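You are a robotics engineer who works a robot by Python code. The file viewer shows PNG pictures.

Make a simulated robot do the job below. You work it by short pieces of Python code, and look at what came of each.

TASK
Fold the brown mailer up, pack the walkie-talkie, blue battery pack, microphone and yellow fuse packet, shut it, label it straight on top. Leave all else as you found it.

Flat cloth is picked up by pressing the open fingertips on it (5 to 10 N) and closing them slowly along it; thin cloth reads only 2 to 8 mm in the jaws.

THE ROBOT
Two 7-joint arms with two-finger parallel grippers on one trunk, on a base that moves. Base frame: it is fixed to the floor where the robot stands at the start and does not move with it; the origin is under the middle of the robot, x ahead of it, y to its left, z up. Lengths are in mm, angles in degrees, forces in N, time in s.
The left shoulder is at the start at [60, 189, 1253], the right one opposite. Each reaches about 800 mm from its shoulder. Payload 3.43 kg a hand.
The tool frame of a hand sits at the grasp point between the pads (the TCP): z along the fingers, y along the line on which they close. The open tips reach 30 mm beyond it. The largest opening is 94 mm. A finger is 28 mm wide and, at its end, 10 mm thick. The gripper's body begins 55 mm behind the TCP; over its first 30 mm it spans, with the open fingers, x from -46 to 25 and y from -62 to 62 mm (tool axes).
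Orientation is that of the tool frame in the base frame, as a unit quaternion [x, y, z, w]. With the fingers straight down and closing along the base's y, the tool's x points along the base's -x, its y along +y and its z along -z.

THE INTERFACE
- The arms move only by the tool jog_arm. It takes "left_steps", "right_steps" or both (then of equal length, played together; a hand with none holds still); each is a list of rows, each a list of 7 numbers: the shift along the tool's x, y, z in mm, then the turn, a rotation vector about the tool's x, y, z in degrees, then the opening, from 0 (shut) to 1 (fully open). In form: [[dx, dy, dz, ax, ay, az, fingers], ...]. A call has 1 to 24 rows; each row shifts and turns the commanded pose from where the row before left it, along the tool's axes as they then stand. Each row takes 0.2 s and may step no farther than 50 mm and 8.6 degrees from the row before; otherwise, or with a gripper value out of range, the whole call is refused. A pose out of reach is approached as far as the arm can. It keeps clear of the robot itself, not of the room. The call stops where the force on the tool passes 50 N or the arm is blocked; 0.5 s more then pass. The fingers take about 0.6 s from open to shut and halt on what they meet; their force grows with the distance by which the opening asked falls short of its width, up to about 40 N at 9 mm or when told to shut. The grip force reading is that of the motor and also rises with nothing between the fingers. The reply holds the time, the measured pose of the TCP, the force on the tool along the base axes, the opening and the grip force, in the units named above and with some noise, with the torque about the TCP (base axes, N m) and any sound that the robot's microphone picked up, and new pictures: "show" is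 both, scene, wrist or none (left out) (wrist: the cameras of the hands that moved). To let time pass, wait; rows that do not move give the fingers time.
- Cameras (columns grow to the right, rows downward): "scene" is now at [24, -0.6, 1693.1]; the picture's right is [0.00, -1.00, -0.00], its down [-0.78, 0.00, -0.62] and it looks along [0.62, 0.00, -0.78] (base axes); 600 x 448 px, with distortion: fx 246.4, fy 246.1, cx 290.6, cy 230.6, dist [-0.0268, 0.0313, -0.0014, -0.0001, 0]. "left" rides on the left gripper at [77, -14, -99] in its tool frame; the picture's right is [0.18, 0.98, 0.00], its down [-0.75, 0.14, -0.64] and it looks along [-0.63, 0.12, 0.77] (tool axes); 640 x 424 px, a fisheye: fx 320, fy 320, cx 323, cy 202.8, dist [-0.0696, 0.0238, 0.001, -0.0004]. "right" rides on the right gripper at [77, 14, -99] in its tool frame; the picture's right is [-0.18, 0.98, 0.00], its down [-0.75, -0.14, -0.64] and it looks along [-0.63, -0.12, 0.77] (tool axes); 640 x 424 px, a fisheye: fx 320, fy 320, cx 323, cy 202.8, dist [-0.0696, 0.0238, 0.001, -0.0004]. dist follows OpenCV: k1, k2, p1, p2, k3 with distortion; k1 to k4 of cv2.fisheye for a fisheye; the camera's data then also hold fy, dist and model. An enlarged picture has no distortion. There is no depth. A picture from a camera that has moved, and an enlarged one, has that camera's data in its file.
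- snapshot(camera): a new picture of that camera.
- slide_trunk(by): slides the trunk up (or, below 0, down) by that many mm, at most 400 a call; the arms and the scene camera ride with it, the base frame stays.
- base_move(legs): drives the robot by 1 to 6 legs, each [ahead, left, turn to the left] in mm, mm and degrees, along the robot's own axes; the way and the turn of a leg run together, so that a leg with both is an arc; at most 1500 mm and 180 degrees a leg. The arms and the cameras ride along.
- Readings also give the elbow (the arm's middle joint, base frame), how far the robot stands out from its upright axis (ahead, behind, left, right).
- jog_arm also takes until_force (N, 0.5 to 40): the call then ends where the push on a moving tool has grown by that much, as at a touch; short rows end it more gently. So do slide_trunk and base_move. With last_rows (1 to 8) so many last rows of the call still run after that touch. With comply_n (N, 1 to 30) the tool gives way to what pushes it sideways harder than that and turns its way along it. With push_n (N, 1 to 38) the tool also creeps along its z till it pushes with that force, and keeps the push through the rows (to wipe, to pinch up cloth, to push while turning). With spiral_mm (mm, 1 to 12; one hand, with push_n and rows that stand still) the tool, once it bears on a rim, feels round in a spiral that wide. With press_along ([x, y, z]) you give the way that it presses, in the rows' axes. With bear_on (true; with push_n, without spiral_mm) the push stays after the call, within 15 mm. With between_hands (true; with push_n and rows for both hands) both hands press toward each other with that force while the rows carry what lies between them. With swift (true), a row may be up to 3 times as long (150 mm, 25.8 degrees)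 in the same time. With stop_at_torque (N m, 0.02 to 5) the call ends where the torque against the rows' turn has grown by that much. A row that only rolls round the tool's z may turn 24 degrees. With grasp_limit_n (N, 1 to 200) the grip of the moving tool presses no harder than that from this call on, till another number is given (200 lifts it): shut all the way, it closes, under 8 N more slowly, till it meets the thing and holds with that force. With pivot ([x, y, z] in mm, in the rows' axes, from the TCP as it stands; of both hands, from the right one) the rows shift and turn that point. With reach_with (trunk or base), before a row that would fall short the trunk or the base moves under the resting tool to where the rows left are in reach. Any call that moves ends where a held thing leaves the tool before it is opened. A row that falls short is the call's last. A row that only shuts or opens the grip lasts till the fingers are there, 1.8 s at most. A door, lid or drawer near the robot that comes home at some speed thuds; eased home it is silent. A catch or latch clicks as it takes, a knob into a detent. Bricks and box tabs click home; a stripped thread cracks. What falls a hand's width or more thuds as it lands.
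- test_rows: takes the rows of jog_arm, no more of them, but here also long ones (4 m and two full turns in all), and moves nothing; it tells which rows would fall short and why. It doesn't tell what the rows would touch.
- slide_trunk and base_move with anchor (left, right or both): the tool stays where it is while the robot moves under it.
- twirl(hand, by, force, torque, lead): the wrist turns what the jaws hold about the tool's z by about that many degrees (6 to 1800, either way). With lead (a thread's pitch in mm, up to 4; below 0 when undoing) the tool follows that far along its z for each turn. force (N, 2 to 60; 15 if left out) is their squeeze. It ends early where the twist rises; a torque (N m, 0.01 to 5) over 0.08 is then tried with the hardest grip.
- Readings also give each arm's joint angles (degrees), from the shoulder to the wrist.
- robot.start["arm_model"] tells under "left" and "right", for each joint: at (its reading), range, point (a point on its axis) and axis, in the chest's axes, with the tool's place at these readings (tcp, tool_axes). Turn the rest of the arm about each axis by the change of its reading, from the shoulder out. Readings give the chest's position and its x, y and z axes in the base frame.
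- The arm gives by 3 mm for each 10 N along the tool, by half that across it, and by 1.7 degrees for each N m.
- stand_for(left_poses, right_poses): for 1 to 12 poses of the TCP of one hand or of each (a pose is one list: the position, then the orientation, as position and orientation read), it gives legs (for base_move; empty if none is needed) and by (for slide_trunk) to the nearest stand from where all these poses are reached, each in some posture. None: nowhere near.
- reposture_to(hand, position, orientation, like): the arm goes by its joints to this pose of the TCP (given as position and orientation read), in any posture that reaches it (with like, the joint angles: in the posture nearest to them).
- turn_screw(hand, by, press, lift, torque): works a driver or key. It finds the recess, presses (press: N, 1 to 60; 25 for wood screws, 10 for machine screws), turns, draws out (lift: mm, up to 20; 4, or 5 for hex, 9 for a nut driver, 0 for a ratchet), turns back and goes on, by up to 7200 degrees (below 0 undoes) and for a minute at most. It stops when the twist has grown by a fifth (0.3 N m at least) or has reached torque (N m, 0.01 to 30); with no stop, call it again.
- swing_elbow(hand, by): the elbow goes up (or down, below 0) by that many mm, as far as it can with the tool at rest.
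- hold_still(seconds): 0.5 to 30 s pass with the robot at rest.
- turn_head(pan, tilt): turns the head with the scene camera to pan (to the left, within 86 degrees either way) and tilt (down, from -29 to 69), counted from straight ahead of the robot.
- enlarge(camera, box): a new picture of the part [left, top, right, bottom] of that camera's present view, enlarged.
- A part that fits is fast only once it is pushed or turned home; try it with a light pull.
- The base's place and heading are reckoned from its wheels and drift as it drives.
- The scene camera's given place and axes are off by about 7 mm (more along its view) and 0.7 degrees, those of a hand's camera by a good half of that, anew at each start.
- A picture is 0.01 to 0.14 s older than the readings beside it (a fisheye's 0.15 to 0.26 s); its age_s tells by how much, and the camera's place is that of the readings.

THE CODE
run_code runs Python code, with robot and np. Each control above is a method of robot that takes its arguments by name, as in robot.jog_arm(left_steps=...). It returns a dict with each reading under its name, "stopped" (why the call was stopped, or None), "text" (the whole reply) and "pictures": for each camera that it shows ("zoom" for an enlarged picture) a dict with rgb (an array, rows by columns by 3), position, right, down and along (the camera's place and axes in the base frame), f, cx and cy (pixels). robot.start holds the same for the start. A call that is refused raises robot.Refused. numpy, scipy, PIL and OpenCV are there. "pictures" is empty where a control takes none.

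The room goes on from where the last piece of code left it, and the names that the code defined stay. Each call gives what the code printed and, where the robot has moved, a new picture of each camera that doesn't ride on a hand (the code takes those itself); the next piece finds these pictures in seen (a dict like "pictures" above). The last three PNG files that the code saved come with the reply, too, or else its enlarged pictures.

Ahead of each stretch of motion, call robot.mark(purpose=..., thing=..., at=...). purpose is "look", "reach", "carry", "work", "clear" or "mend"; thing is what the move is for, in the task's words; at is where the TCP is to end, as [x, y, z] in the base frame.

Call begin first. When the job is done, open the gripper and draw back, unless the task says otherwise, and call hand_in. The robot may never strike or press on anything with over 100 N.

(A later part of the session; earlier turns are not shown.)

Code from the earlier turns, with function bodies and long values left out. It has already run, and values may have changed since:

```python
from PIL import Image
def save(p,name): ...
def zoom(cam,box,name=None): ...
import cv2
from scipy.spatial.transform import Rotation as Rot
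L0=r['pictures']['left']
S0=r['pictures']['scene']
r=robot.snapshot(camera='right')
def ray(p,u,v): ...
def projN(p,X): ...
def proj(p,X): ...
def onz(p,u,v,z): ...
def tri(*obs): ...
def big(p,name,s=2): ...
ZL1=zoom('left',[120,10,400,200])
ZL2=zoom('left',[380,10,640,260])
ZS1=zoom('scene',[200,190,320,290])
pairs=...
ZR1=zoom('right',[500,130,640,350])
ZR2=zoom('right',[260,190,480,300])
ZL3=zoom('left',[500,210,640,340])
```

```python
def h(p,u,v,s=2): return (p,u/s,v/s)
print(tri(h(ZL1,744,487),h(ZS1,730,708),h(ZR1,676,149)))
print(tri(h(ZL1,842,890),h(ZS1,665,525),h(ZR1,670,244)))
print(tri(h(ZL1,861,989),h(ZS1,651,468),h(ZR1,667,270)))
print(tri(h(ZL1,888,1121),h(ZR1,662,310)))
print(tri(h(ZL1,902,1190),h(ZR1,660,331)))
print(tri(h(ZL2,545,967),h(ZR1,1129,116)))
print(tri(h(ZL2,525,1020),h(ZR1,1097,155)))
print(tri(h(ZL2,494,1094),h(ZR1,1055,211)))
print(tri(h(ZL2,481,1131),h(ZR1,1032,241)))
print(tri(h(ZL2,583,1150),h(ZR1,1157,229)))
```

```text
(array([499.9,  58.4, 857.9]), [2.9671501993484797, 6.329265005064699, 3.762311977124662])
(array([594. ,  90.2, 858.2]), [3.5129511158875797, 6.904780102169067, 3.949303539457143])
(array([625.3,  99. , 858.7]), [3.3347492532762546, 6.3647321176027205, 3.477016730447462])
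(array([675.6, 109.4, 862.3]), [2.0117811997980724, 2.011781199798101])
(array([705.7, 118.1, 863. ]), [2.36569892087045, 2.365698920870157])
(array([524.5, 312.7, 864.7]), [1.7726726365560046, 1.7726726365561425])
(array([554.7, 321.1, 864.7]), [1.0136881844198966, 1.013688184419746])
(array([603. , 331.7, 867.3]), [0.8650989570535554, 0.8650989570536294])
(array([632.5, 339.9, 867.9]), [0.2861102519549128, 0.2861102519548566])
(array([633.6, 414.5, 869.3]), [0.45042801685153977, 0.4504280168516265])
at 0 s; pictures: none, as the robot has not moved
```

```python
from PIL import ImageDraw
def topview(p,z,org,ang,ar,br,sc=2.0,name=None,grid=50):
    # frame: a = away from robot, b = left. image: up = +a, left=+b
    ca,sa=np.cos(np.radians(ang)),np.sin(np.radians(ang))
    A=np.arange(ar[1],ar[0],-1/sc);B=np.arange(br[1],br[0],-1/sc)
    aa,bb=np.meshgrid(A,B,indexing='ij')
    X=np.stack([org[0]+aa*ca-bb*sa,org[1]+aa*sa+bb*ca,np.full(aa.shape,z,float)],-1).reshape(-1,3)
    uv=projN(p,X).reshape(*aa.shape,2).astype(np.float32)
    im=cv2.remap(p['rgb'],uv[...,0],uv[...,1],cv2.INTER_CUBIC)
    im=np.clip(im.astype(float)*1.3,0,255).astype(np.uint8)
    I=Image.fromarray(im);d=ImageDraw.Draw(I,'RGBA')
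    if grid:
        for a in range(int(np.ceil(ar[0]/grid))*grid,int(ar[1])+1,grid):
            y=(ar[1]-a)*sc;d.line([(0,y),(I.width,y)],fill=(0,255,255,70));d.text((2,y),str(a),fill=(255,255,0))
        for b in range(int(np.ceil(br[0]/grid))*grid,int(br[1])+1,grid):
            x=(br[1]-b)*sc;d.line([(x,0),(x,I.height)],fill=(0,255,255,70));d.text((x+2,2),str(b),fill=(255,255,0))
    if name:I.save(name)
    return I
org=(558,201);ang=16
topview(L0,862,org,ang,(-120,500),(-320,320),2,'a.png')
topview(ZR1,862,org,ang,(-120,600),(-320,400),1.8,'b.png')
ZS2=zoom('scene',[90,140,400,330])
topview(ZS2,862,org,ang,(-150,700),(-650,750),1.0,'c.png')
```

```text
at 0 s; pictures: a.png, b.png, c.png
```

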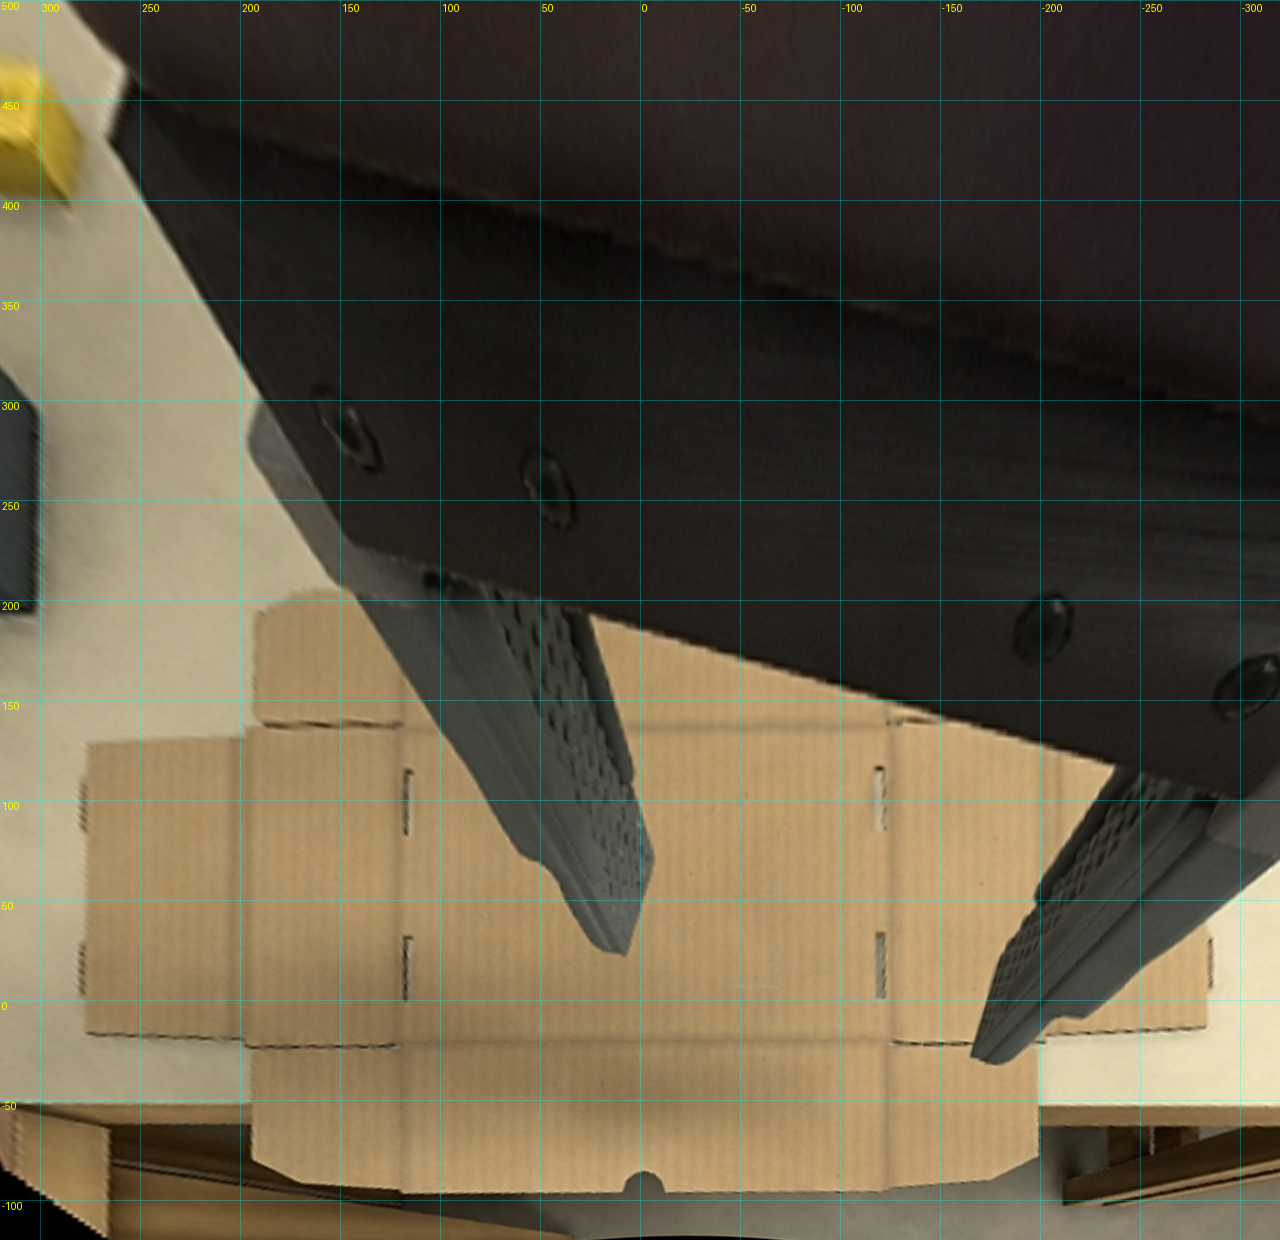

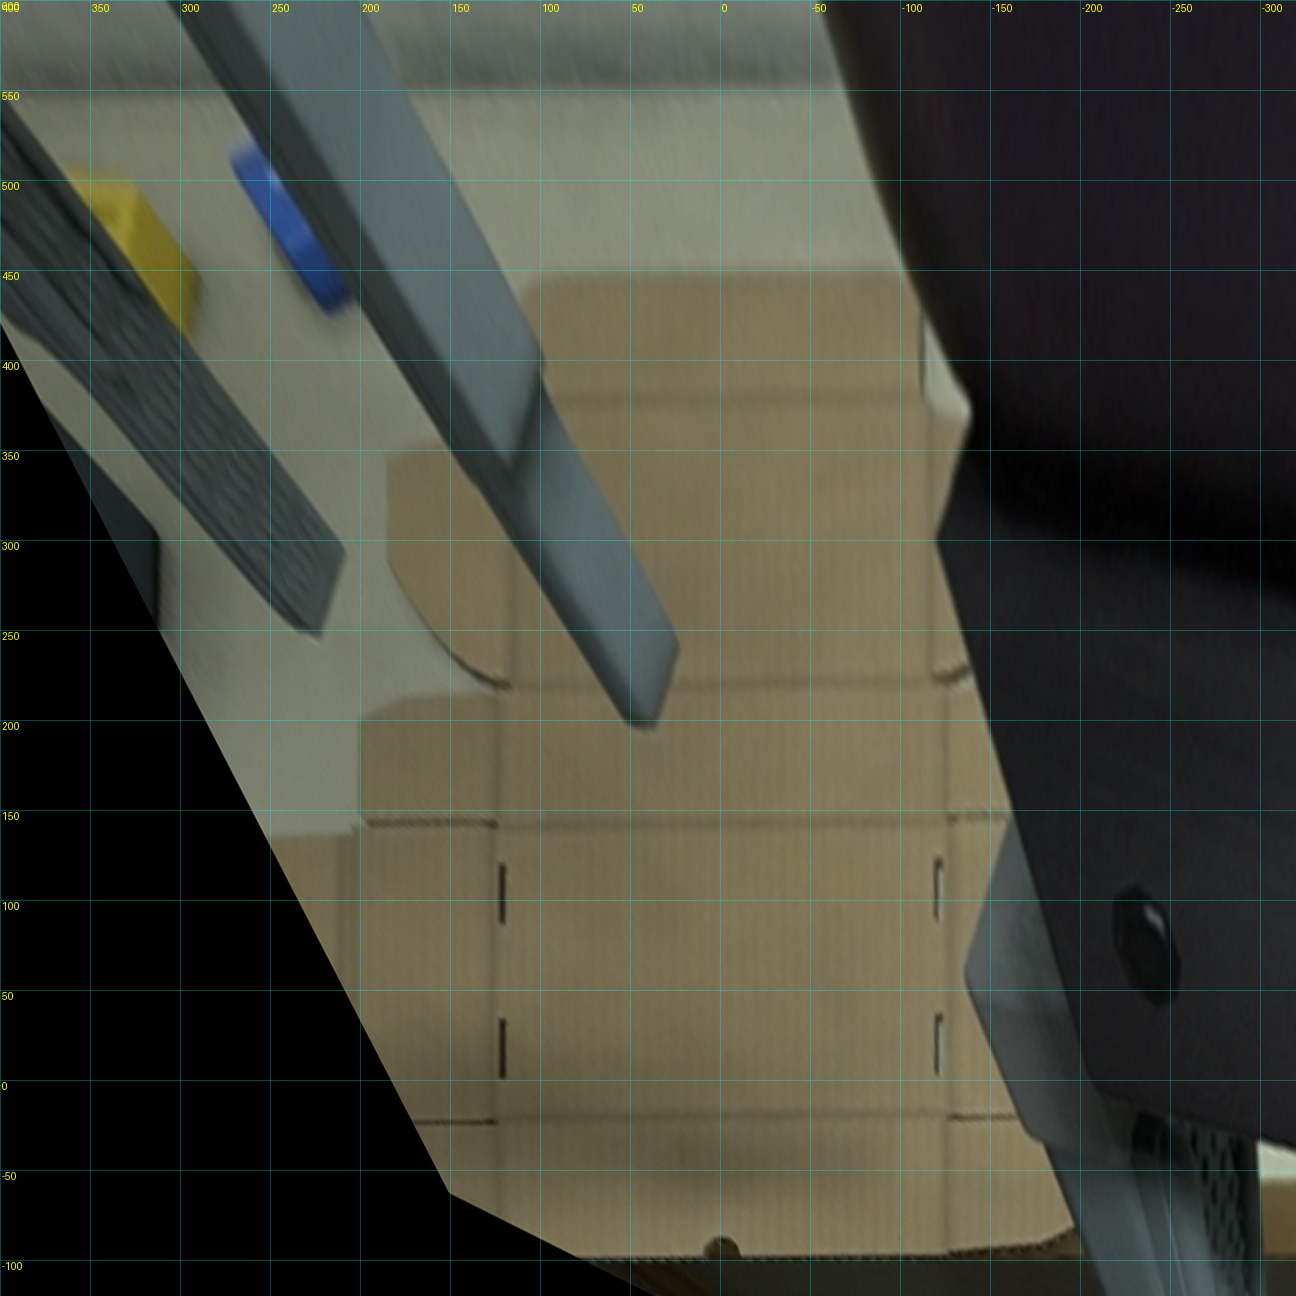

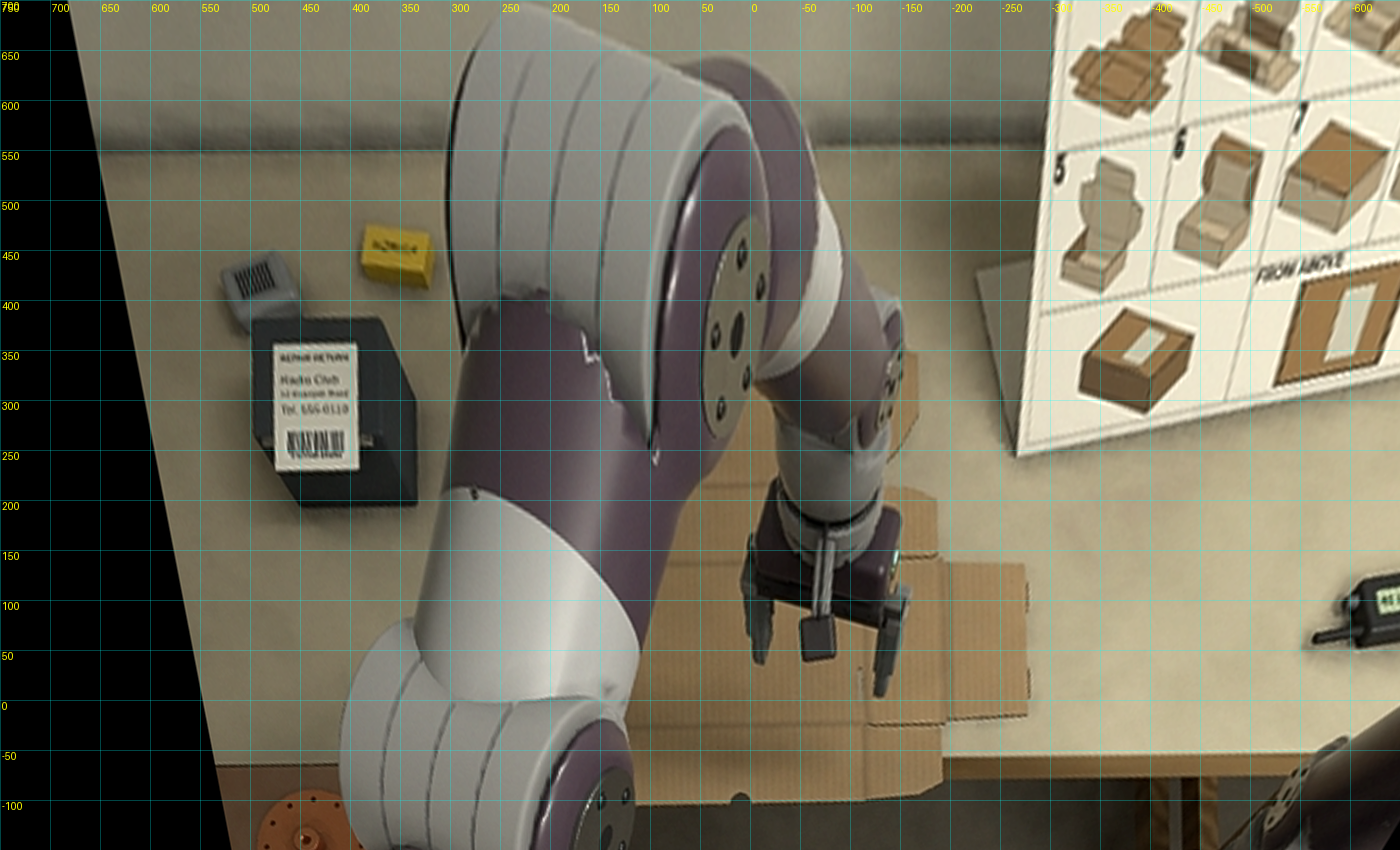

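```python
ANG=16.0
def rz(a):
    c,s=np.cos(np.radians(a)),np.sin(np.radians(a));return np.array([[c,-s,0],[s,c,0],[0,0,1.]])
ORG=np.array([558,201,0.])+rz(16)@np.array([59,-1,862.])
def toB(X): return rz(ANG).T@(np.array(X,float)-ORG)
def toW(x): return ORG+rz(ANG)@np.array(x,float)
print('ORG',ORG,'robot in box frame',toB([0,0,0]))
print('side leg',toB(onz(ZL2,438/2,695/2,0)),toB(onz(ZL2,442/2,655/2,0)))
print('base corner',onz(ZL2,265/2,465/2,0),onz(ZL2,265/2,400/2,100),onz(ZL2,225/2,350/2,250))
print('side table top',toB(onz(ZL2,1072/2,805/2,860)),toB(onz(ZL2,1279/2,572/2,860)))
print('right legs',toB(onz(ZL1,340/2,495/2,0)),toB(onz(ZL1,362/2,558/2,0)))
print('card',toB(onz(ZS1,425,48,860)))
for uv in [(272,135),(351,113),(358,174),(288,200)]:
    print(uv,toB(onz(S0,*uv,860)),toB(onz(S0,*uv,1100)))
Z=zoom('left',[200,0,460,60]);big(Z,'a.png')
Z=zoom('right',[160,0,500,100]);big(Z,'b.png')
Z=zoom('left',[0,180,170,424]);big(Z,'c.png');ZL4=Z
```

```text
ORG [615.  216.3 862. ] robot in box frame [-650.8  -38.4 -862. ]
side leg [-128.6  385.  -862. ] [-179.4  379.3 -862. ]
base corner [203.  191.9   0. ] [177.9 168.5 100. ] [196.8 110.8 250. ]
side table top [-112.   318.3   -2. ] [-182.4  318.2   -2. ]
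right legs [ -61.8 -683.1 -862. ] [  -8.5 -687.8 -862. ]
card [ 184.3 -265.    -2. ]
(272, 135) [ 770.2 -325.1   -2. ] [ 367.4 -244.6  238. ]
(351, 113) [ 895.  -919.7   -2. ] [ 456.3 -667.9  238. ]
(358, 174) [ 274.4 -674.3   -2. ] [  14.5 -493.2  238. ]
(288, 200) [ 188.9 -266.4   -2. ] [ -46.4 -202.8  238. ]
at 0 s; pictures: a.png, b.png, c.png
```

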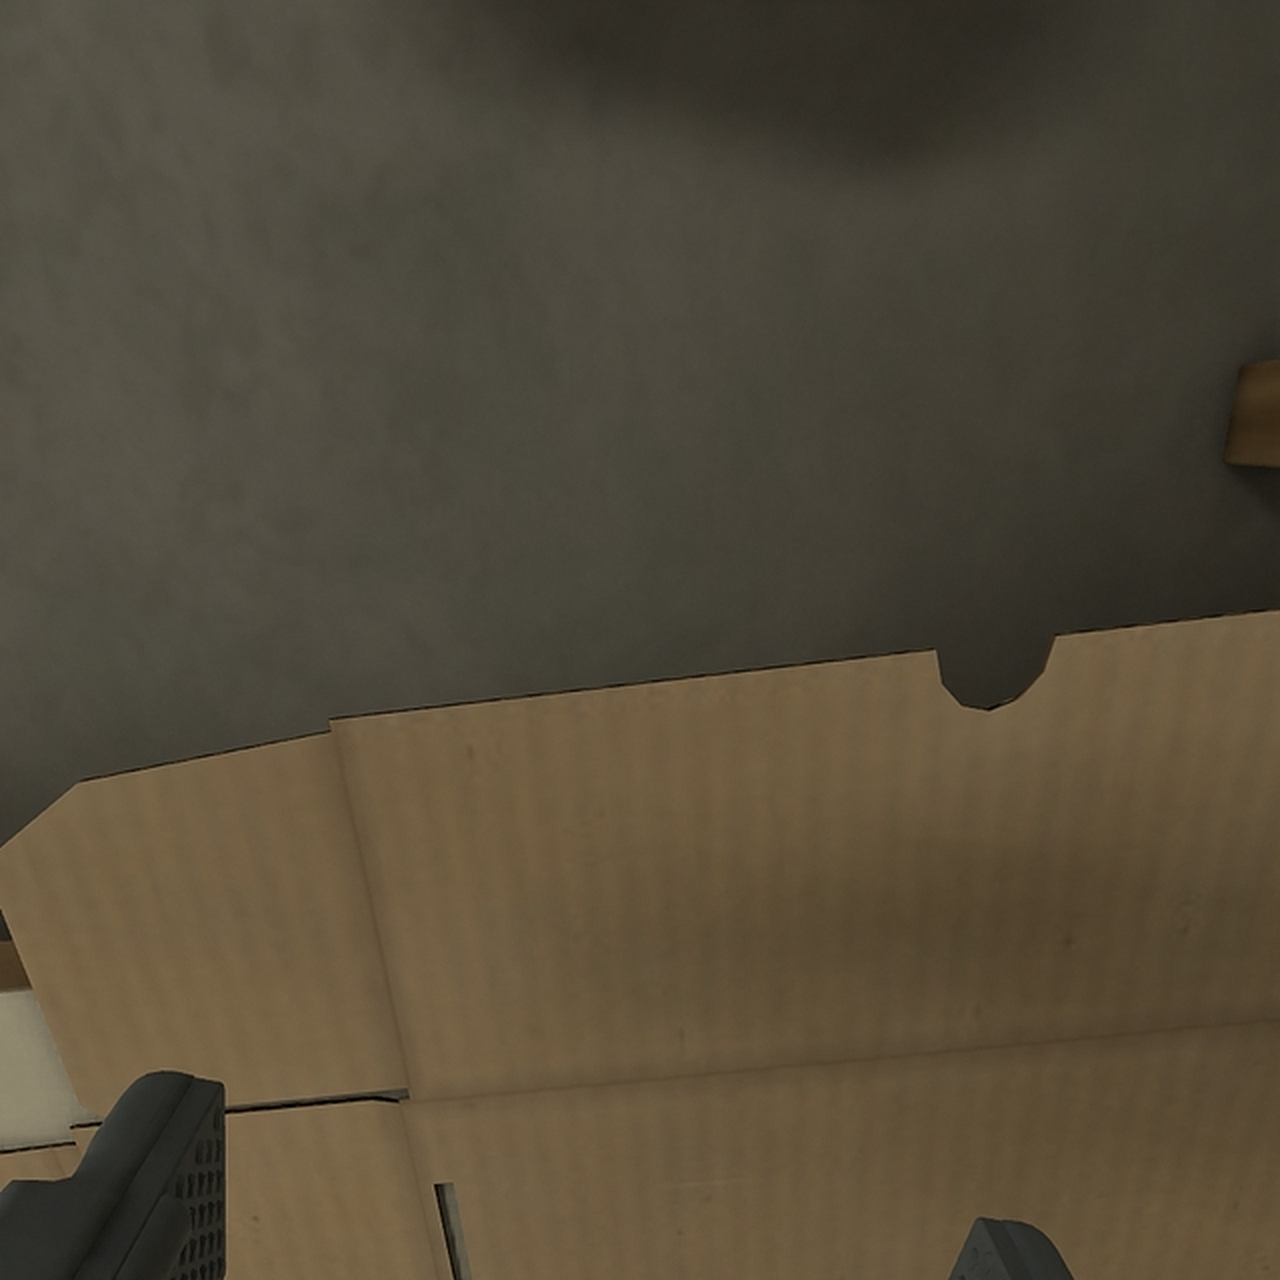

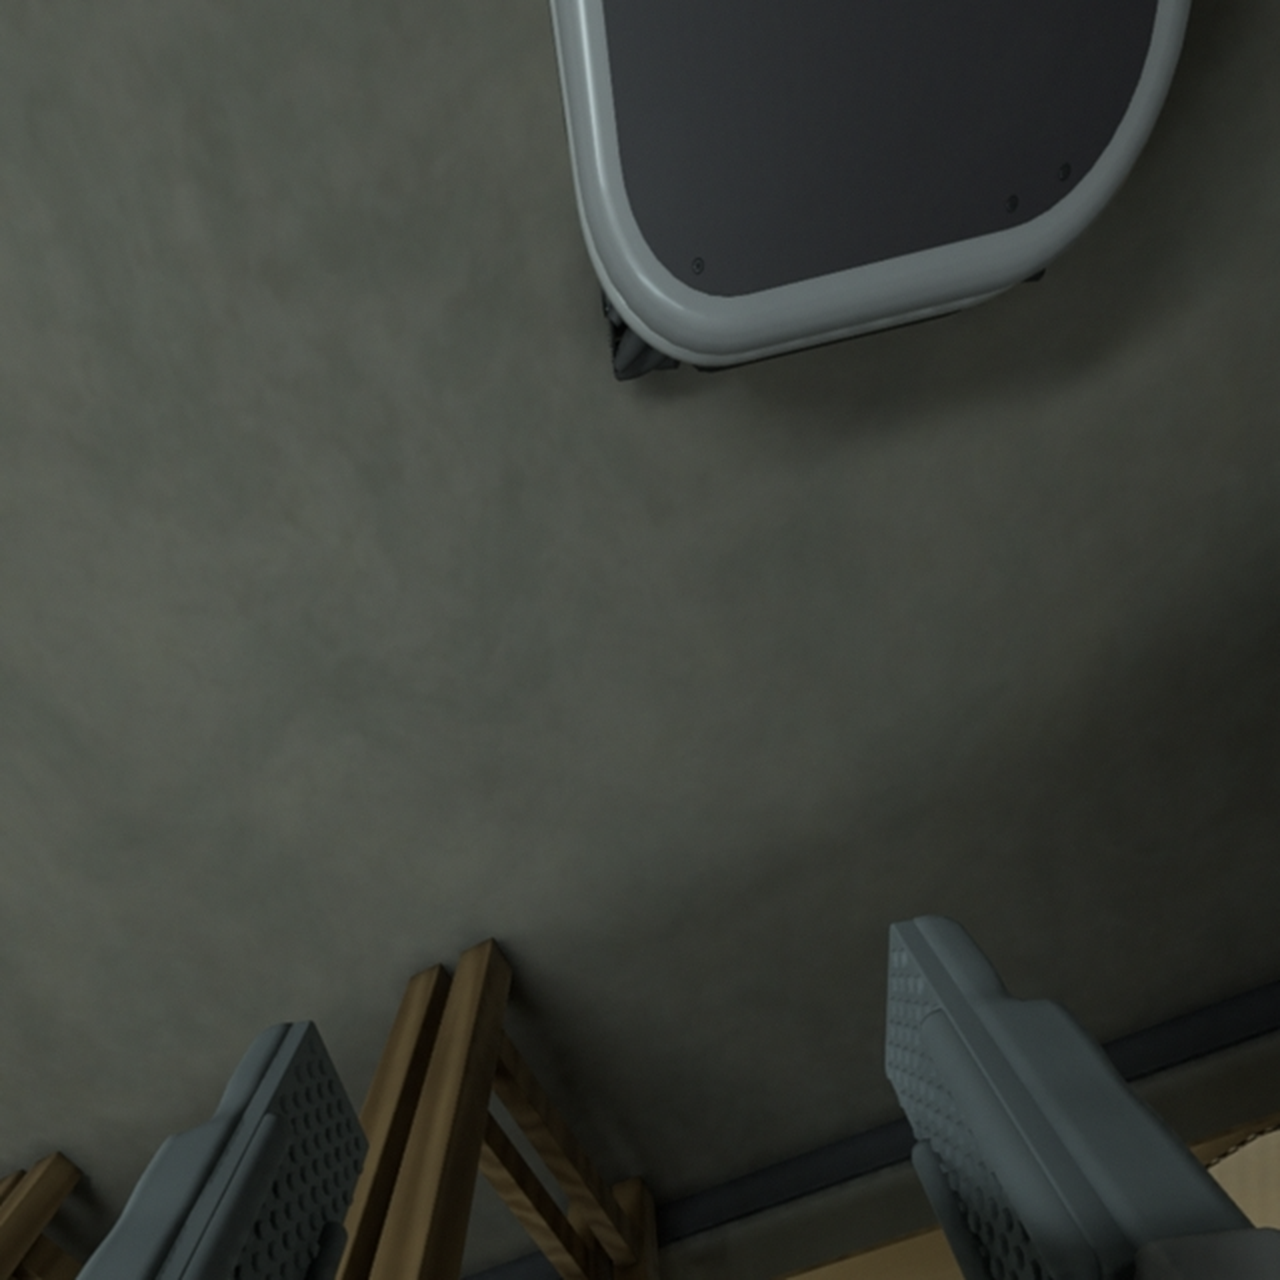

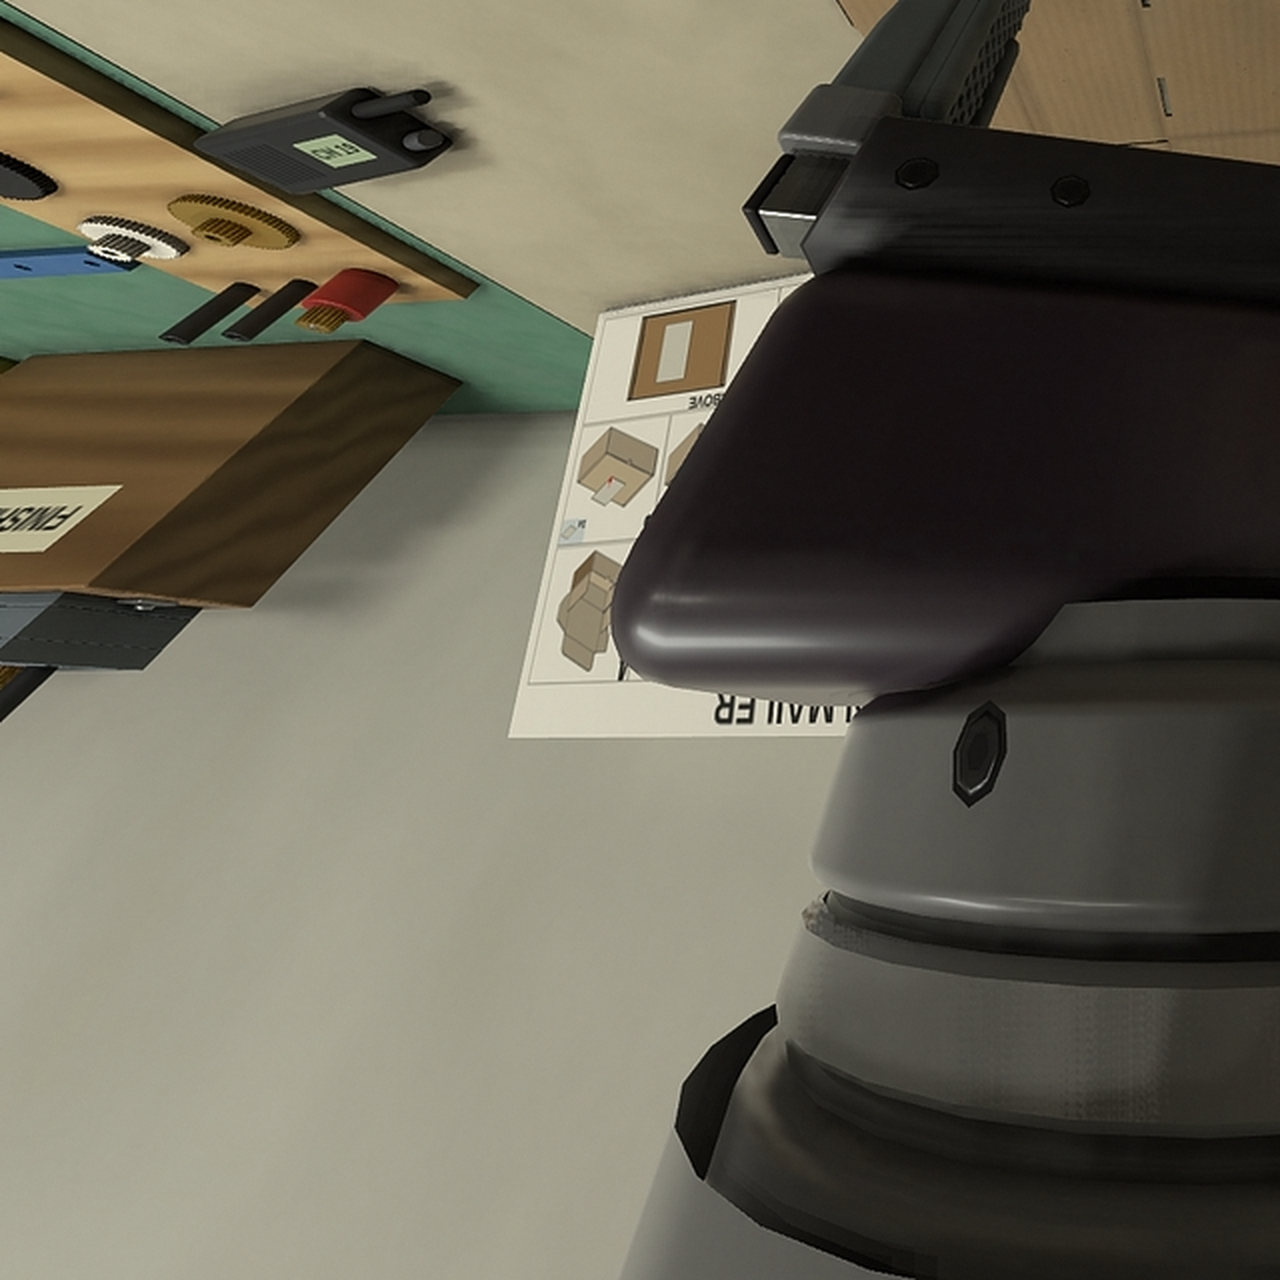

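```python
from scipy.spatial.transform import Slerp
from scipy.optimize import least_squares
AM=robot.start['arm_model']
def fk(hand,q,pts=False):
    m=AM[hand];R=np.eye(3);t=np.zeros(3);P=[]
    for i in range(7):
        p=np.array(m['point'][i]);ax=np.array(m['axis'][i]);ax=ax/np.linalg.norm(ax)
        P.append(R@p+t)
        Ri=Rot.from_rotvec(ax*np.radians(q[i]-m['at'][i])).as_matrix()
        t=t+R@(p-Ri@p);R=R@Ri
    pos=R@np.array(m['tcp'])+t;Rt=R@np.array(m['tool_axes']).T
    return (pos,Rt,np.array(P)) if pts else (pos,Rt)
def ik(hand,pos,R,q0=None):
    m=AM[hand];q0=np.array(m['at'] if q0 is None else q0,float);lo,hi=np.array(m['range']).T
    q0=np.clip(q0,lo+2.1,hi-2.1)
    def f(q):
        p,Rt=fk(hand,q);return np.r_[p-pos,300*Rot.from_matrix(Rt@R.T).as_rotvec(),0.01*(q-q0)]
    s=least_squares(f,q0,bounds=(lo+2,hi-2),max_nfev=80)
    return s.x,float(np.linalg.norm(s.fun[:6]))
def unit(v): v=np.array(v,float);return v/np.linalg.norm(v)
def ori(z,x=None,y=None):
    z=unit(z)
    if x is not None: x=unit(np.array(x,float)-z*np.dot(x,z));y=np.cross(z,x)
    else: y=unit(np.array(y,float)-z*np.dot(y,z));x=np.cross(y,z)
    return np.stack([x,y,z],1)
def rx(a): return Rot.from_euler('x',a,degrees=True).as_matrix()
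def ry(a): return Rot.from_euler('y',a,degrees=True).as_matrix()
DOWN=ori([0,0,-1],x=[-1,0,0])
def chk(hand,tip,R,D,dz=0,b0=0,q0=None):
    tcp=np.array(tip,float)-30*R[:,2]
    pos=tcp-np.array([-110-D,b0,1253+dz-862])
    q,e=ik(hand,pos,R,q0);return q,round(e,1)
RP=ry(-50)@DOWN;print(RP[:,2])
for D in (340,380,420):
    print(D,chk('left',[-144,65,-33],RP,D),chk('left',[-55,65,37],RP,D),chk('right',[0,-60,0],DOWN,D))
for D in (240,270,300):
  for dz in (0,-60):
    print(D,dz,chk('left',[210,140,5],rx(-6)@DOWN,D,dz),chk('right',[-60,-60,0],ry(-15)@DOWN,D,dz))
```

```text
[ 0.8  0.  -0.6]
340 (array([-61.3,  65.9,  49.6, 100.7,  44.8, -72.3,  32.9]), 0.0) (array([-38.3,  49. ,  45. , 109.3,  30.5, -69.3,  15.2]), 0.0) (array([-18.1,  59.4,  14.9,  88.4,   0.2,  17.4,  17.9]), 0.0)
380 (array([-49. ,  64.6,  48.1,  98.9,  37.1, -73.3,  24.3]), 0.0) (array([-32.2,  50.4,  40.2, 106.8,  26.7, -65.1,  10.1]), 0.0) (array([-16.5,  64.9,  10.5,  79.9,   0.1,  24.8,  16.4]), 0.0)
420 (array([-40. ,  64.3,  44.8,  97.2,  31.3, -71.4,  17.5]), 0.0) (array([-27.7,  52.6,  35.1, 103.5,  24.2, -60. ,   6. ]), 0.0) (array([-15.2,  71.7,   5.7,  69.7,   0.1,  33. ,  15.1]), 0.0)
240 0 (array([-2.8, 74.7,  2. , 67.3, 10.1, 36.3, -5.4]), 0.0) (array([-36.9,  40.8,  43. , 114.3,  17.2, -31.3,  21.1]), 0.0)
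240 -60 (array([-2.8, 65.9,  1.6, 73.3,  9.4, 39.5, -4.5]), 0.0) (array([-36.8,  28.8,  39.1, 124.2,  20.9, -25.5,  16.9]), 0.0)
270 0 (array([-2.7, 82. , -2.4, 56.3,  8.6, 44.2, -3.5]), 0.0) (array([-32.5,  42.7,  38.7, 112.4,  17.3, -27.6,  16.2]), 0.0)
270 -60 (array([-2.7, 72.7, -2.1, 63. ,  8.2, 46.6, -3. ]), 0.0) (array([-32.5,  31.5,  34.7, 121.8,  21.5, -22.1,  11.6]), 0.0)
300 0 (array([ -2.5,  93.6, -12.3,  45.3,   7.5,  53. ,  -1.9]), 3.5) (array([-29. ,  44.9,  34.5, 110. ,  18.1, -23.6,  11.5]), 0.0)
300 -60 (array([ -2.5,  83.2, -12.3,  55.6,   7.5,  53. ,  -1.9]), 4.7) (array([-29. ,  34.6,  30. , 119.3,  23.2, -18.4,   6.1]), 0.0)
at 0 s; pictures: none, as the robot has not moved
```

```python
ST=dict(robot.start)
def upd(r):
    for k,v in r.items():
        if k not in('pictures',): ST[k]=v
    return r
def pose(hand,frame='B'):
    p=np.array(ST[hand+'_position'],float);R=Rot.from_quat(ST[hand+'_orientation']).as_matrix()
    return (toB(p),rz(ANG).T@R) if frame=='B' else (p,R)
def tip(hand):
    p,R=pose(hand);return p+30*R[:,2]
def show(r=None):
    if r is not None:
        if r.get('stopped'): print('STOPPED:',r['stopped'])
        known=set(robot.start.keys())
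        for k in r:
            if k not in known: print(k,':',r[k])
    for hd in('left','right'):
        p,R=pose(hd);F=rz(ANG).T@np.array(ST[hd+'_contact_force']);T=rz(ANG).T@np.array(ST[hd+'_ft_torque'])
        print(hd,'tip',p+30*R[:,2],'z',np.round(R[:,2],2).tolist(),'F',F,'T',np.round(T,2).tolist(),'w',ST[hd+'_gripper_width'],ST[hd+'_finger_force'],'q',np.round(ST[hd+'_joint angles']).tolist())
    print('t',ST['t'])
robot.mark(purpose='reach',thing='brown mailer',at=toW([18,100,157]).tolist())
r=upd(robot.base_move(legs=[[135,52,16]]))
print(r['text']);show(r)
print(toB([*r['robot x, y, heading'][:2],0]))
```

```text
t: 2.0
left_position: [605.2, 318.1, 1020.4]
left_orientation: [-0.134, 0.991, 0.0, -0.001]
left_contact_force: [0.4, 0.0, -0.7]
left_ft_torque: [-0.01, -0.03, 0.01]
left_gripper_width: 94.2
left_finger_force: 0.0
left_joint angles: [-9.3, 52.2, 2.5, 86.1, 0.0, 39.1, 9.3]
left_elbow: [405.8, 295.9, 1414.3]
right_position: [519.2, -57.6, 1034.6]
right_orientation: [-0.135, 0.991, 0.0, 0.0]
right_contact_force: [-0.1, -0.1, 0.4]
right_ft_torque: [0.01, -0.02, -0.02]
right_gripper_width: 93.9
right_finger_force: 0.1
right_joint angles: [7.7, 21.4, 20.4, 124.8, 0.1, 13.4, -7.8]
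right_elbow: [420.7, -71.0, 1497.6]
trunk travel left (down, up): [-825.0, 165.0]
robot x, y, heading: [122.2, 69.3, 15.4]
stands out: [577.0, 236.0, 264.0, 289.0]
chest position: [127.6, 70.2, 1253.1]
chest axes: [[0.964, 0.2661, -0.0021], [-0.2661, 0.964, 0.0002], [0.0021, 0.0004, 1.0]]
head pan, tilt: [0.0, 51.5]
left tip [ 18.6 100.6 128.4] z [-0.0, 0.0, -1.0] F [ 0.4 -0.1 -0.7] T [-0.02, -0.03, 0.01] w 94.2 0.0 q [-9.0, 52.0, 2.0, 86.0, 0.0, 39.0, 9.0]
right tip [-167.6 -236.9  142.6] z [0.0, 0.0, -1.0] F [-0.1 -0.1  0.4] T [0.0, -0.02, -0.02] w 93.9 0.1 q [8.0, 21.0, 20.0, 125.0, 0.0, 13.0, -8.0]
t 2.0
[-514.2   -5.5 -862. ]
at 2 s; pictures: scene
```

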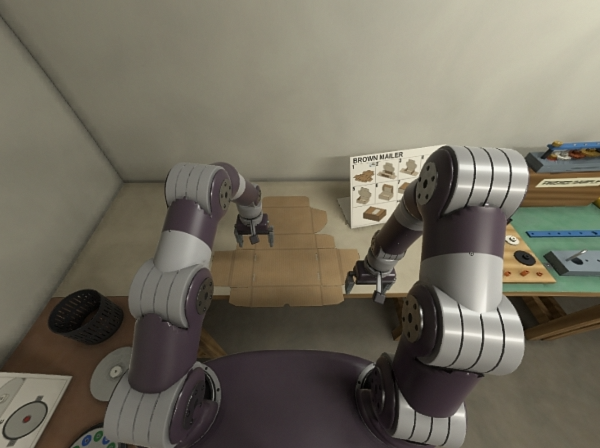

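```python
def camB(p):
    q=dict(p);M=rz(ANG).T
    q['position']=toB(p['position'])
    for k in('right','down','along'): q[k]=M@np.array(p[k])
    return q
def Z(cam,box,name=None,s=2):
    p=camB(zoom(cam,box))
    if name: big(p,name,s)
    return p
def SN(cam,name=None,s=2):
    p=camB(robot.snapshot(camera=cam)['pictures'][cam])
    if name: big(p,name,s)
    return p
def tv(p,z,ar,br,sc=2,name=None,grid=50): return topview(p,z,(0,0),0,ar,br,sc,name,grid)
S1=Z('scene',[205,190,365,310]);L1=Z('left',[60,0,580,300]);R1=Z('right',[400,40,640,300])
tv(S1,0,(-180,420),(-310,310),2,'a.png');tv(L1,0,(-180,220),(-310,310),2,'b.png');tv(R1,0,(-180,420),(-310,310),2,'c.png')
```

```text
at 2 s; pictures: a.png, b.png, c.png
```

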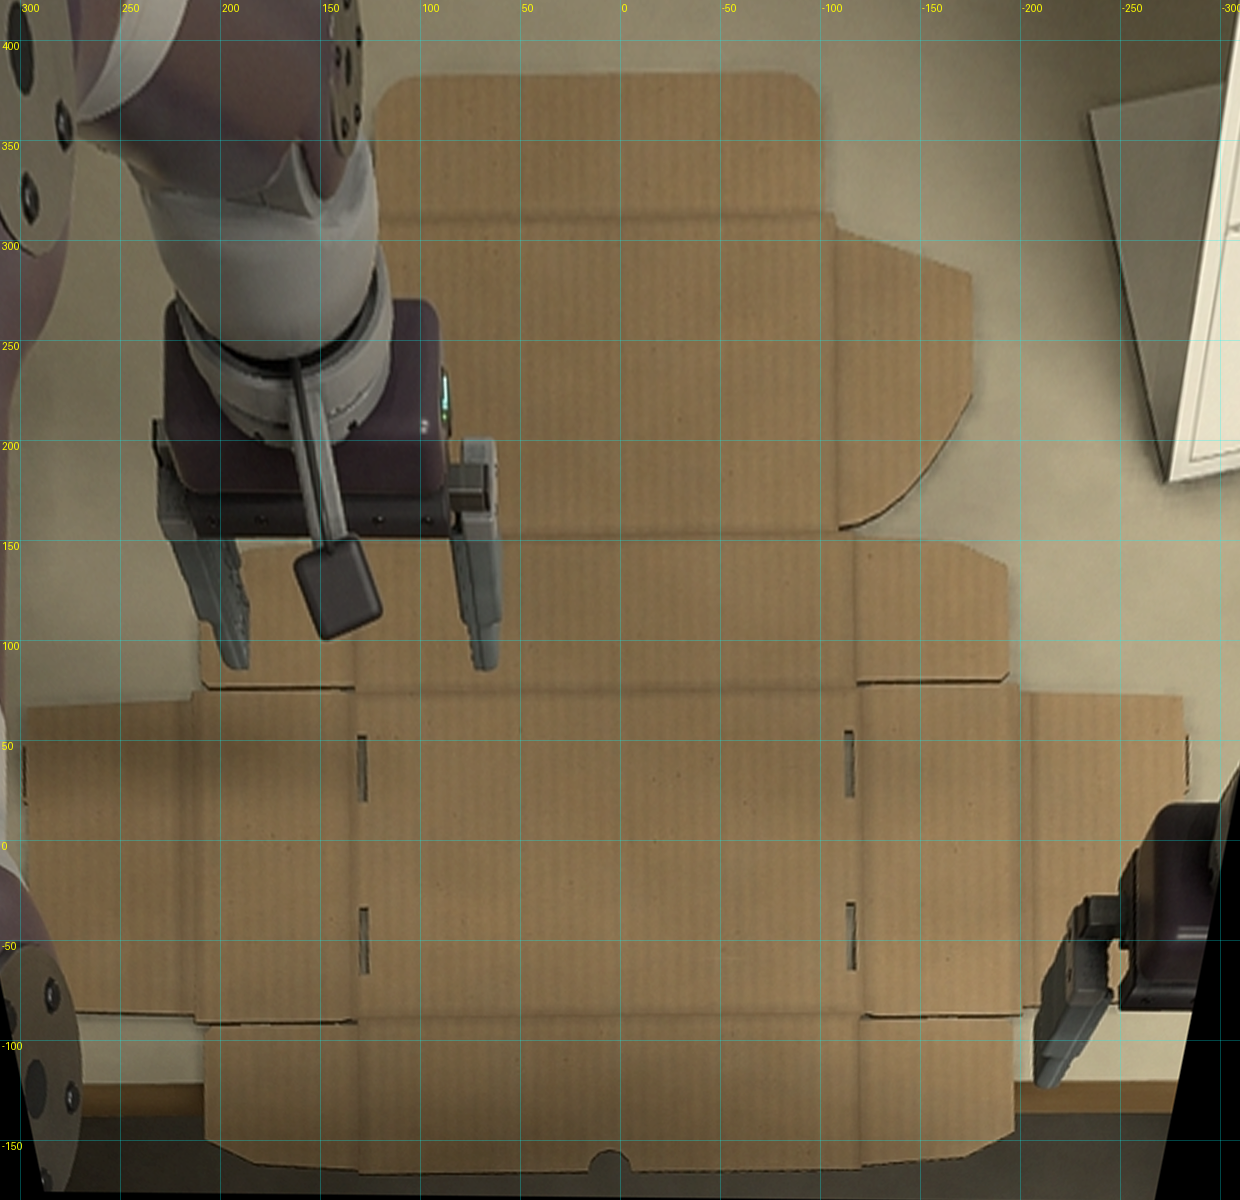

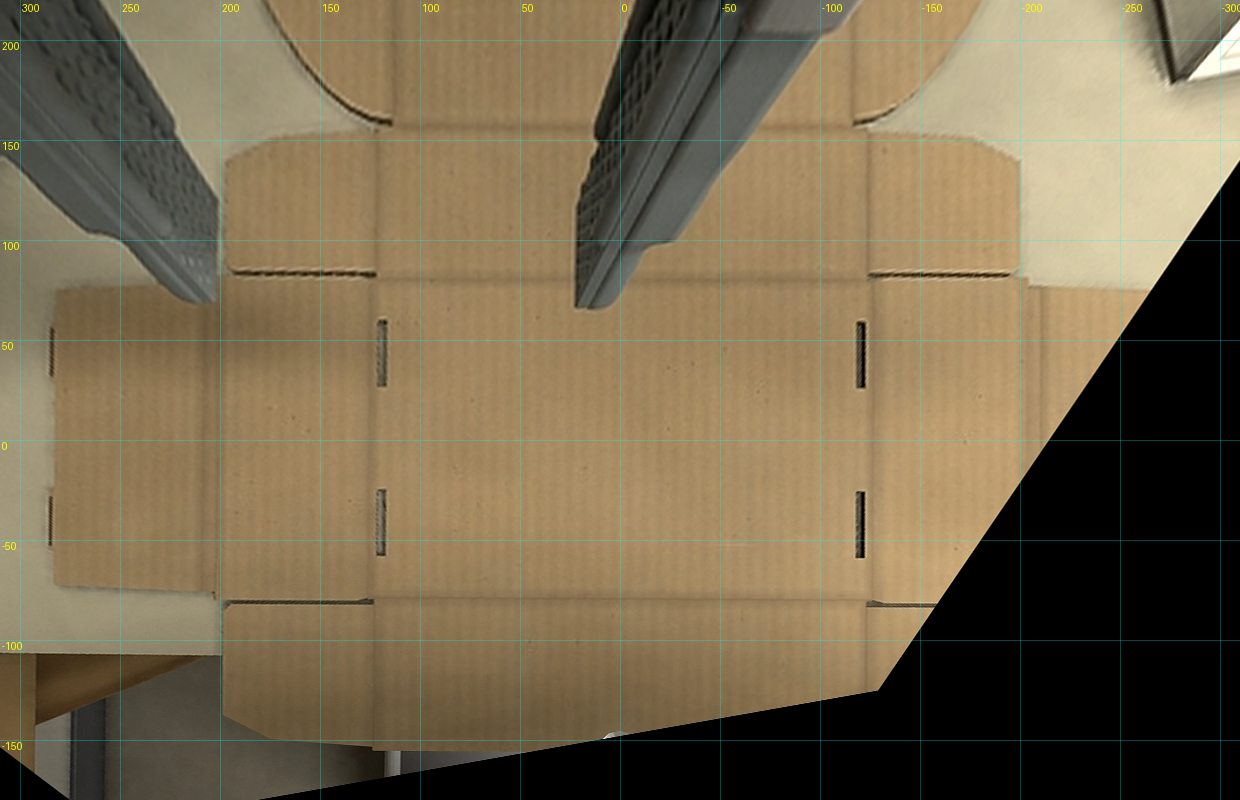

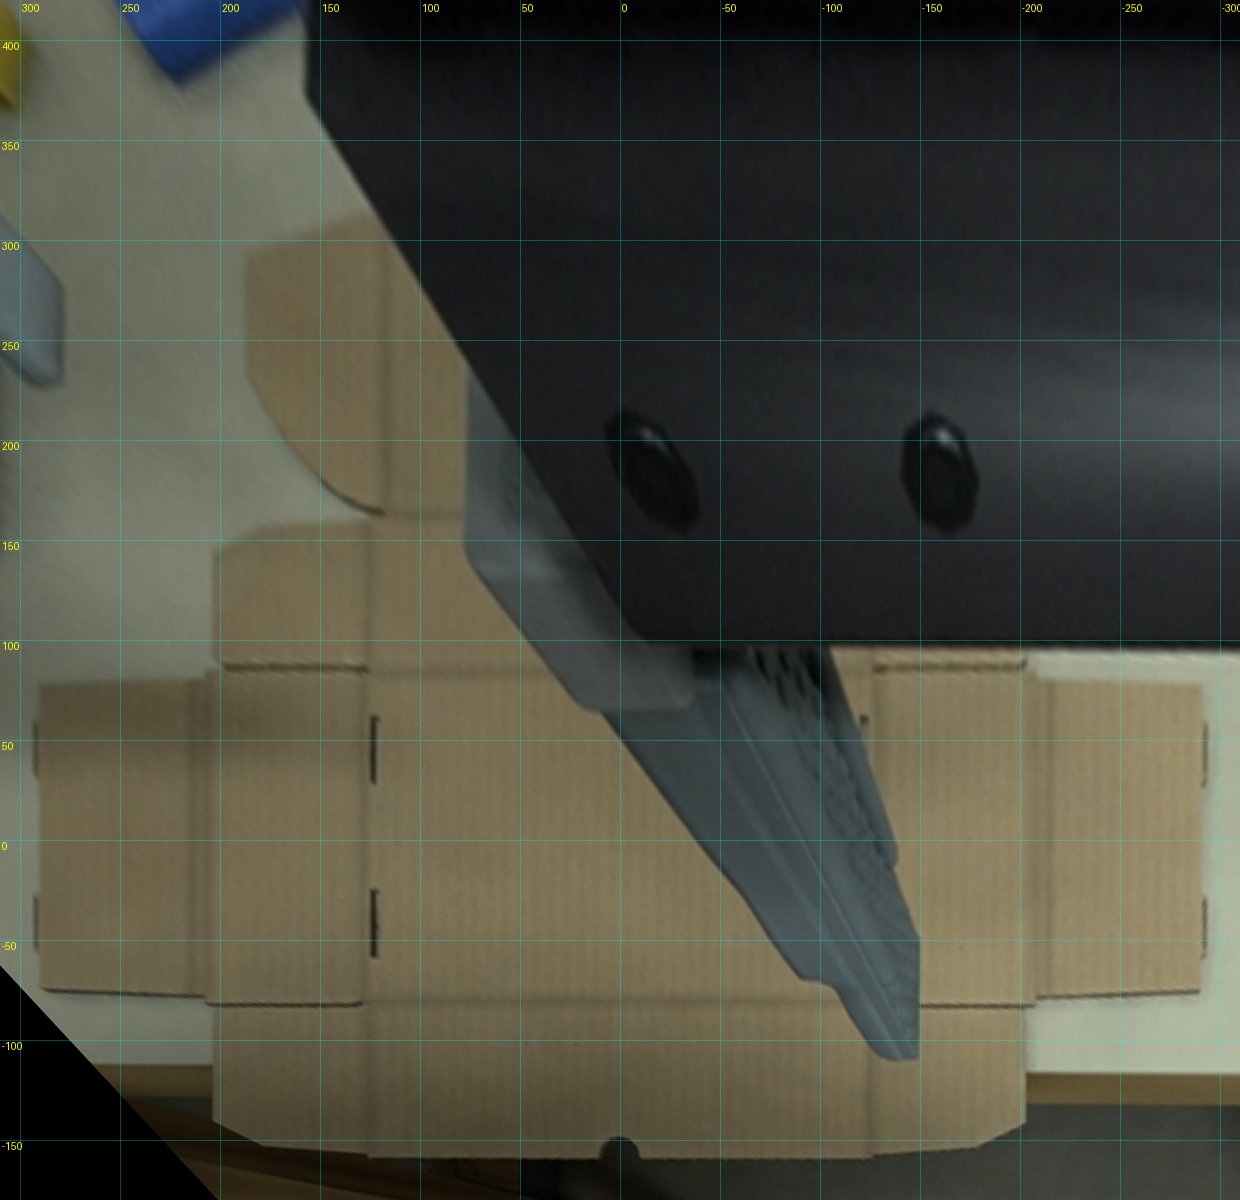

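```python
from scipy.interpolate import PchipInterpolator
OPEN={'left':1.0,'right':1.0}
def path(hand,wps,smooth=True,start=None):
    # wps: (tip position in B, R, opening, rows); returns list of (tcp,R,open)
    p0,R0=pose(hand) if start is None else start
    P=[p0+30*R0[:,2]];Rs=[R0];O=[OPEN[hand]];T=[0]
    for p,R,o,n in wps:
        P.append(P[-1] if p is None else np.array(p,float));Rs.append(Rs[-1] if R is None else R);O.append(O[-1] if o is None else o);T.append(T[-1]+n)
    t=np.arange(1,T[-1]+1);P=np.array(P)
    pp=PchipInterpolator(T,P)(t) if (smooth and len(T)>2) else np.stack([np.interp(t,T,P[:,i]) for i in range(3)],1)
    RR=Slerp(T,Rot.from_matrix(np.array(Rs)))(t).as_matrix();oo=np.interp(t,T,O)
    return [(p-30*R[:,2],R,o) for p,R,o in zip(pp,RR,oo)]
def rows(hand,pl,start=None):
    p,R=pose(hand) if start is None else start;out=[]
    for q,Q,o in pl:
        d=R.T@(q-p);w=np.degrees(Rot.from_matrix(R.T@Q).as_rotvec())
        out.append([*map(float,d),*map(float,w),float(np.clip(o,0,1))]);p,R=q,Q
    return out
def lim(rw): 
    a=np.array(rw);return round(np.linalg.norm(a[:,:3],axis=1).max(),1),round(np.linalg.norm(a[:,3:6],axis=1).max(),1)
def mk(left=None,right=None,smooth=True):
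    kw={}
    for hd,w in(('left',left),('right',right)):
        if w is not None: kw[hd+'_steps']=rows(hd,path(hd,w,smooth))
    n=max(len(v) for v in kw.values())
    for k,v in kw.items():
        while len(v)<n: v.append([0,0,0,0,0,0,v[-1][6]])
    return kw
def test(left=None,right=None,smooth=True):
    kw=mk(left,right,smooth);print({k:(len(v),lim(v)) for k,v in kw.items()})
    r=robot.test_rows(**kw);print(r['text'][:900]);return r
def go(left=None,right=None,smooth=True,quiet=False,**opt):
    kw=mk(left,right,smooth)
    r=upd(robot.jog_arm(**kw,**opt))
    for k,v in kw.items(): OPEN[k[:-6]]=v[-1][6]
    if not quiet: show(r)
    return r
def mark(purpose,thing,tipB,R=None):
    p=np.array(tipB,float)-(0 if R is None else 30*R[:,2])
    robot.mark(purpose=purpose,thing=thing,at=[float(x) for x in toW(p)])
RH=ry(-15)@DOWN
Lw=[([-130,78,85],ry(-28)@DOWN,0.3,5),([-195,72,15],RP,0,4),([-175,70,-30],RP,0,2),([-146,70,-35],RP,0,2)]
Rw=[([-110,-190,125],None,None,4),([0,-65,50],RH,0.75,6),([5,-60,18],RH,0.75,3)]
test(Lw,Rw)
```

```text
{'left_steps': (13, (np.float64(39.7), np.float64(5.6))), 'right_steps': (13, (np.float64(37.7), np.float64(2.5)))}
left hand would fall short: row 7, 8, 9, 10 (row 7: joint 3, 7 at its end (1 is at the shoulder); short by 26.0 mm and 5.0 degrees; another posture of the arm reaches the last pose; with reach_with the robot looks for a place from which the rows are in reach)
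at 2 s; pictures: scene
```

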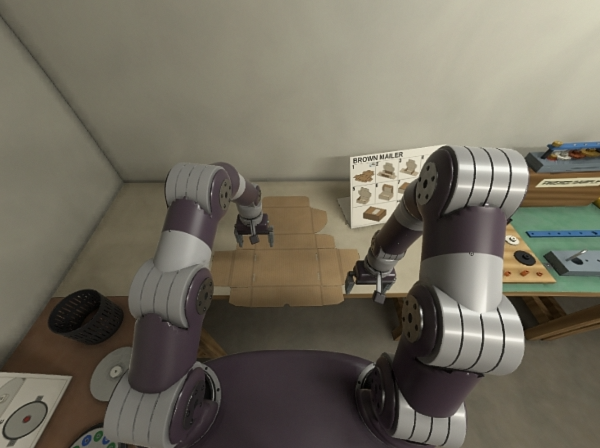

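```python
def chestB():
    return toB(ST['chest position']),rz(ANG).T@np.array(ST['chest axes']).T
def iktrace(hand,wps,every=1):
    c,C=chestB();q=np.array(ST[hand+'_joint angles'])
    for i,(p,R,o) in enumerate(path(hand,wps)):
        q,e=ik(hand,C.T@(p-c),C.T@R,q)
        if i%every==0: print(i+1,q,round(e,1))
iktrace('left',Lw)
RP=ry(-45)@DOWN
for b in (70,90):
    Lw=[([-110,b,85],ry(-20)@DOWN,0.3,5),([-180,b,20],ry(-35)@DOWN,0,4),([-168,b,-26],RP,0,3),([-146,b,-35],RP,0,2)]
    test(Lw,Rw)
```

```text
1 [-11.6  44.    7.8  99.   -2.9  23.8  14.2] 0.0
2 [-14.2  35.3  17.8 106.6 -16.7   9.8  30.6] 0.0
3 [-17.4  41.9   4.2 125.9  32.9  -9.4 -15.5] 0.0
4 [-21.4  39.9  11.4 130.7  20.2 -24.3   1.8] 0.0
5 [-26.   41.2  17.5 133.8  19.3 -39.5   8.7] 0.0
6 [-31.8  44.7  24.  134.2  21.4 -54.1  14.9] 0.0
7 [-39.5  50.4  30.5 131.7  26.2 -66.8  22.2] 0.0
8 [-48.2  57.6  35.5 126.4  33.  -75.1  29.6] 0.0
9 [-55.5  65.1  37.9 119.5  40.3 -79.4  34.8] 0.0
10 [-53.4  70.   37.2 114.1  39.1 -79.3  32.9] 0.0
11 [-49.4  73.2  35.9 110.   36.7 -79.2  29.5] 0.0
12 [-45.7  73.5  34.9 108.9  34.3 -79.   26.5] 0.0
13 [-41.8  73.3  33.7 108.   31.8 -78.4  23.2] 0.0
{'left_steps': (14, (np.float64(33.4), np.float64(4.0))), 'right_steps': (14, (np.float64(37.7), np.float64(2.5)))}
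left hand would fall short: row 8, 9, 10, 11, 12 (row 8: joint 3, 7 at its end (1 is at the shoulder); short by 11.0 mm and 2.0 degrees; another posture of the arm reaches the last pose; with reach_with the robot looks for a place from which the rows are in reach)
{'left_steps': (14, (np.float64(32.2), np.float64(4.0))), 'right_steps': (14, (np.float64(37.7), np.float64(2.5)))}
left hand would fall short: row 8, 9, 10, 11, 12 (row 8: joint 3, 7 at its end (1 is at the shoulder); short by 19.0 mm and 3.0 degrees; another posture of the arm reaches the last pose; with reach_with the robot looks for a place from which the rows are in reach)
at 2 s; pictures: scene
```

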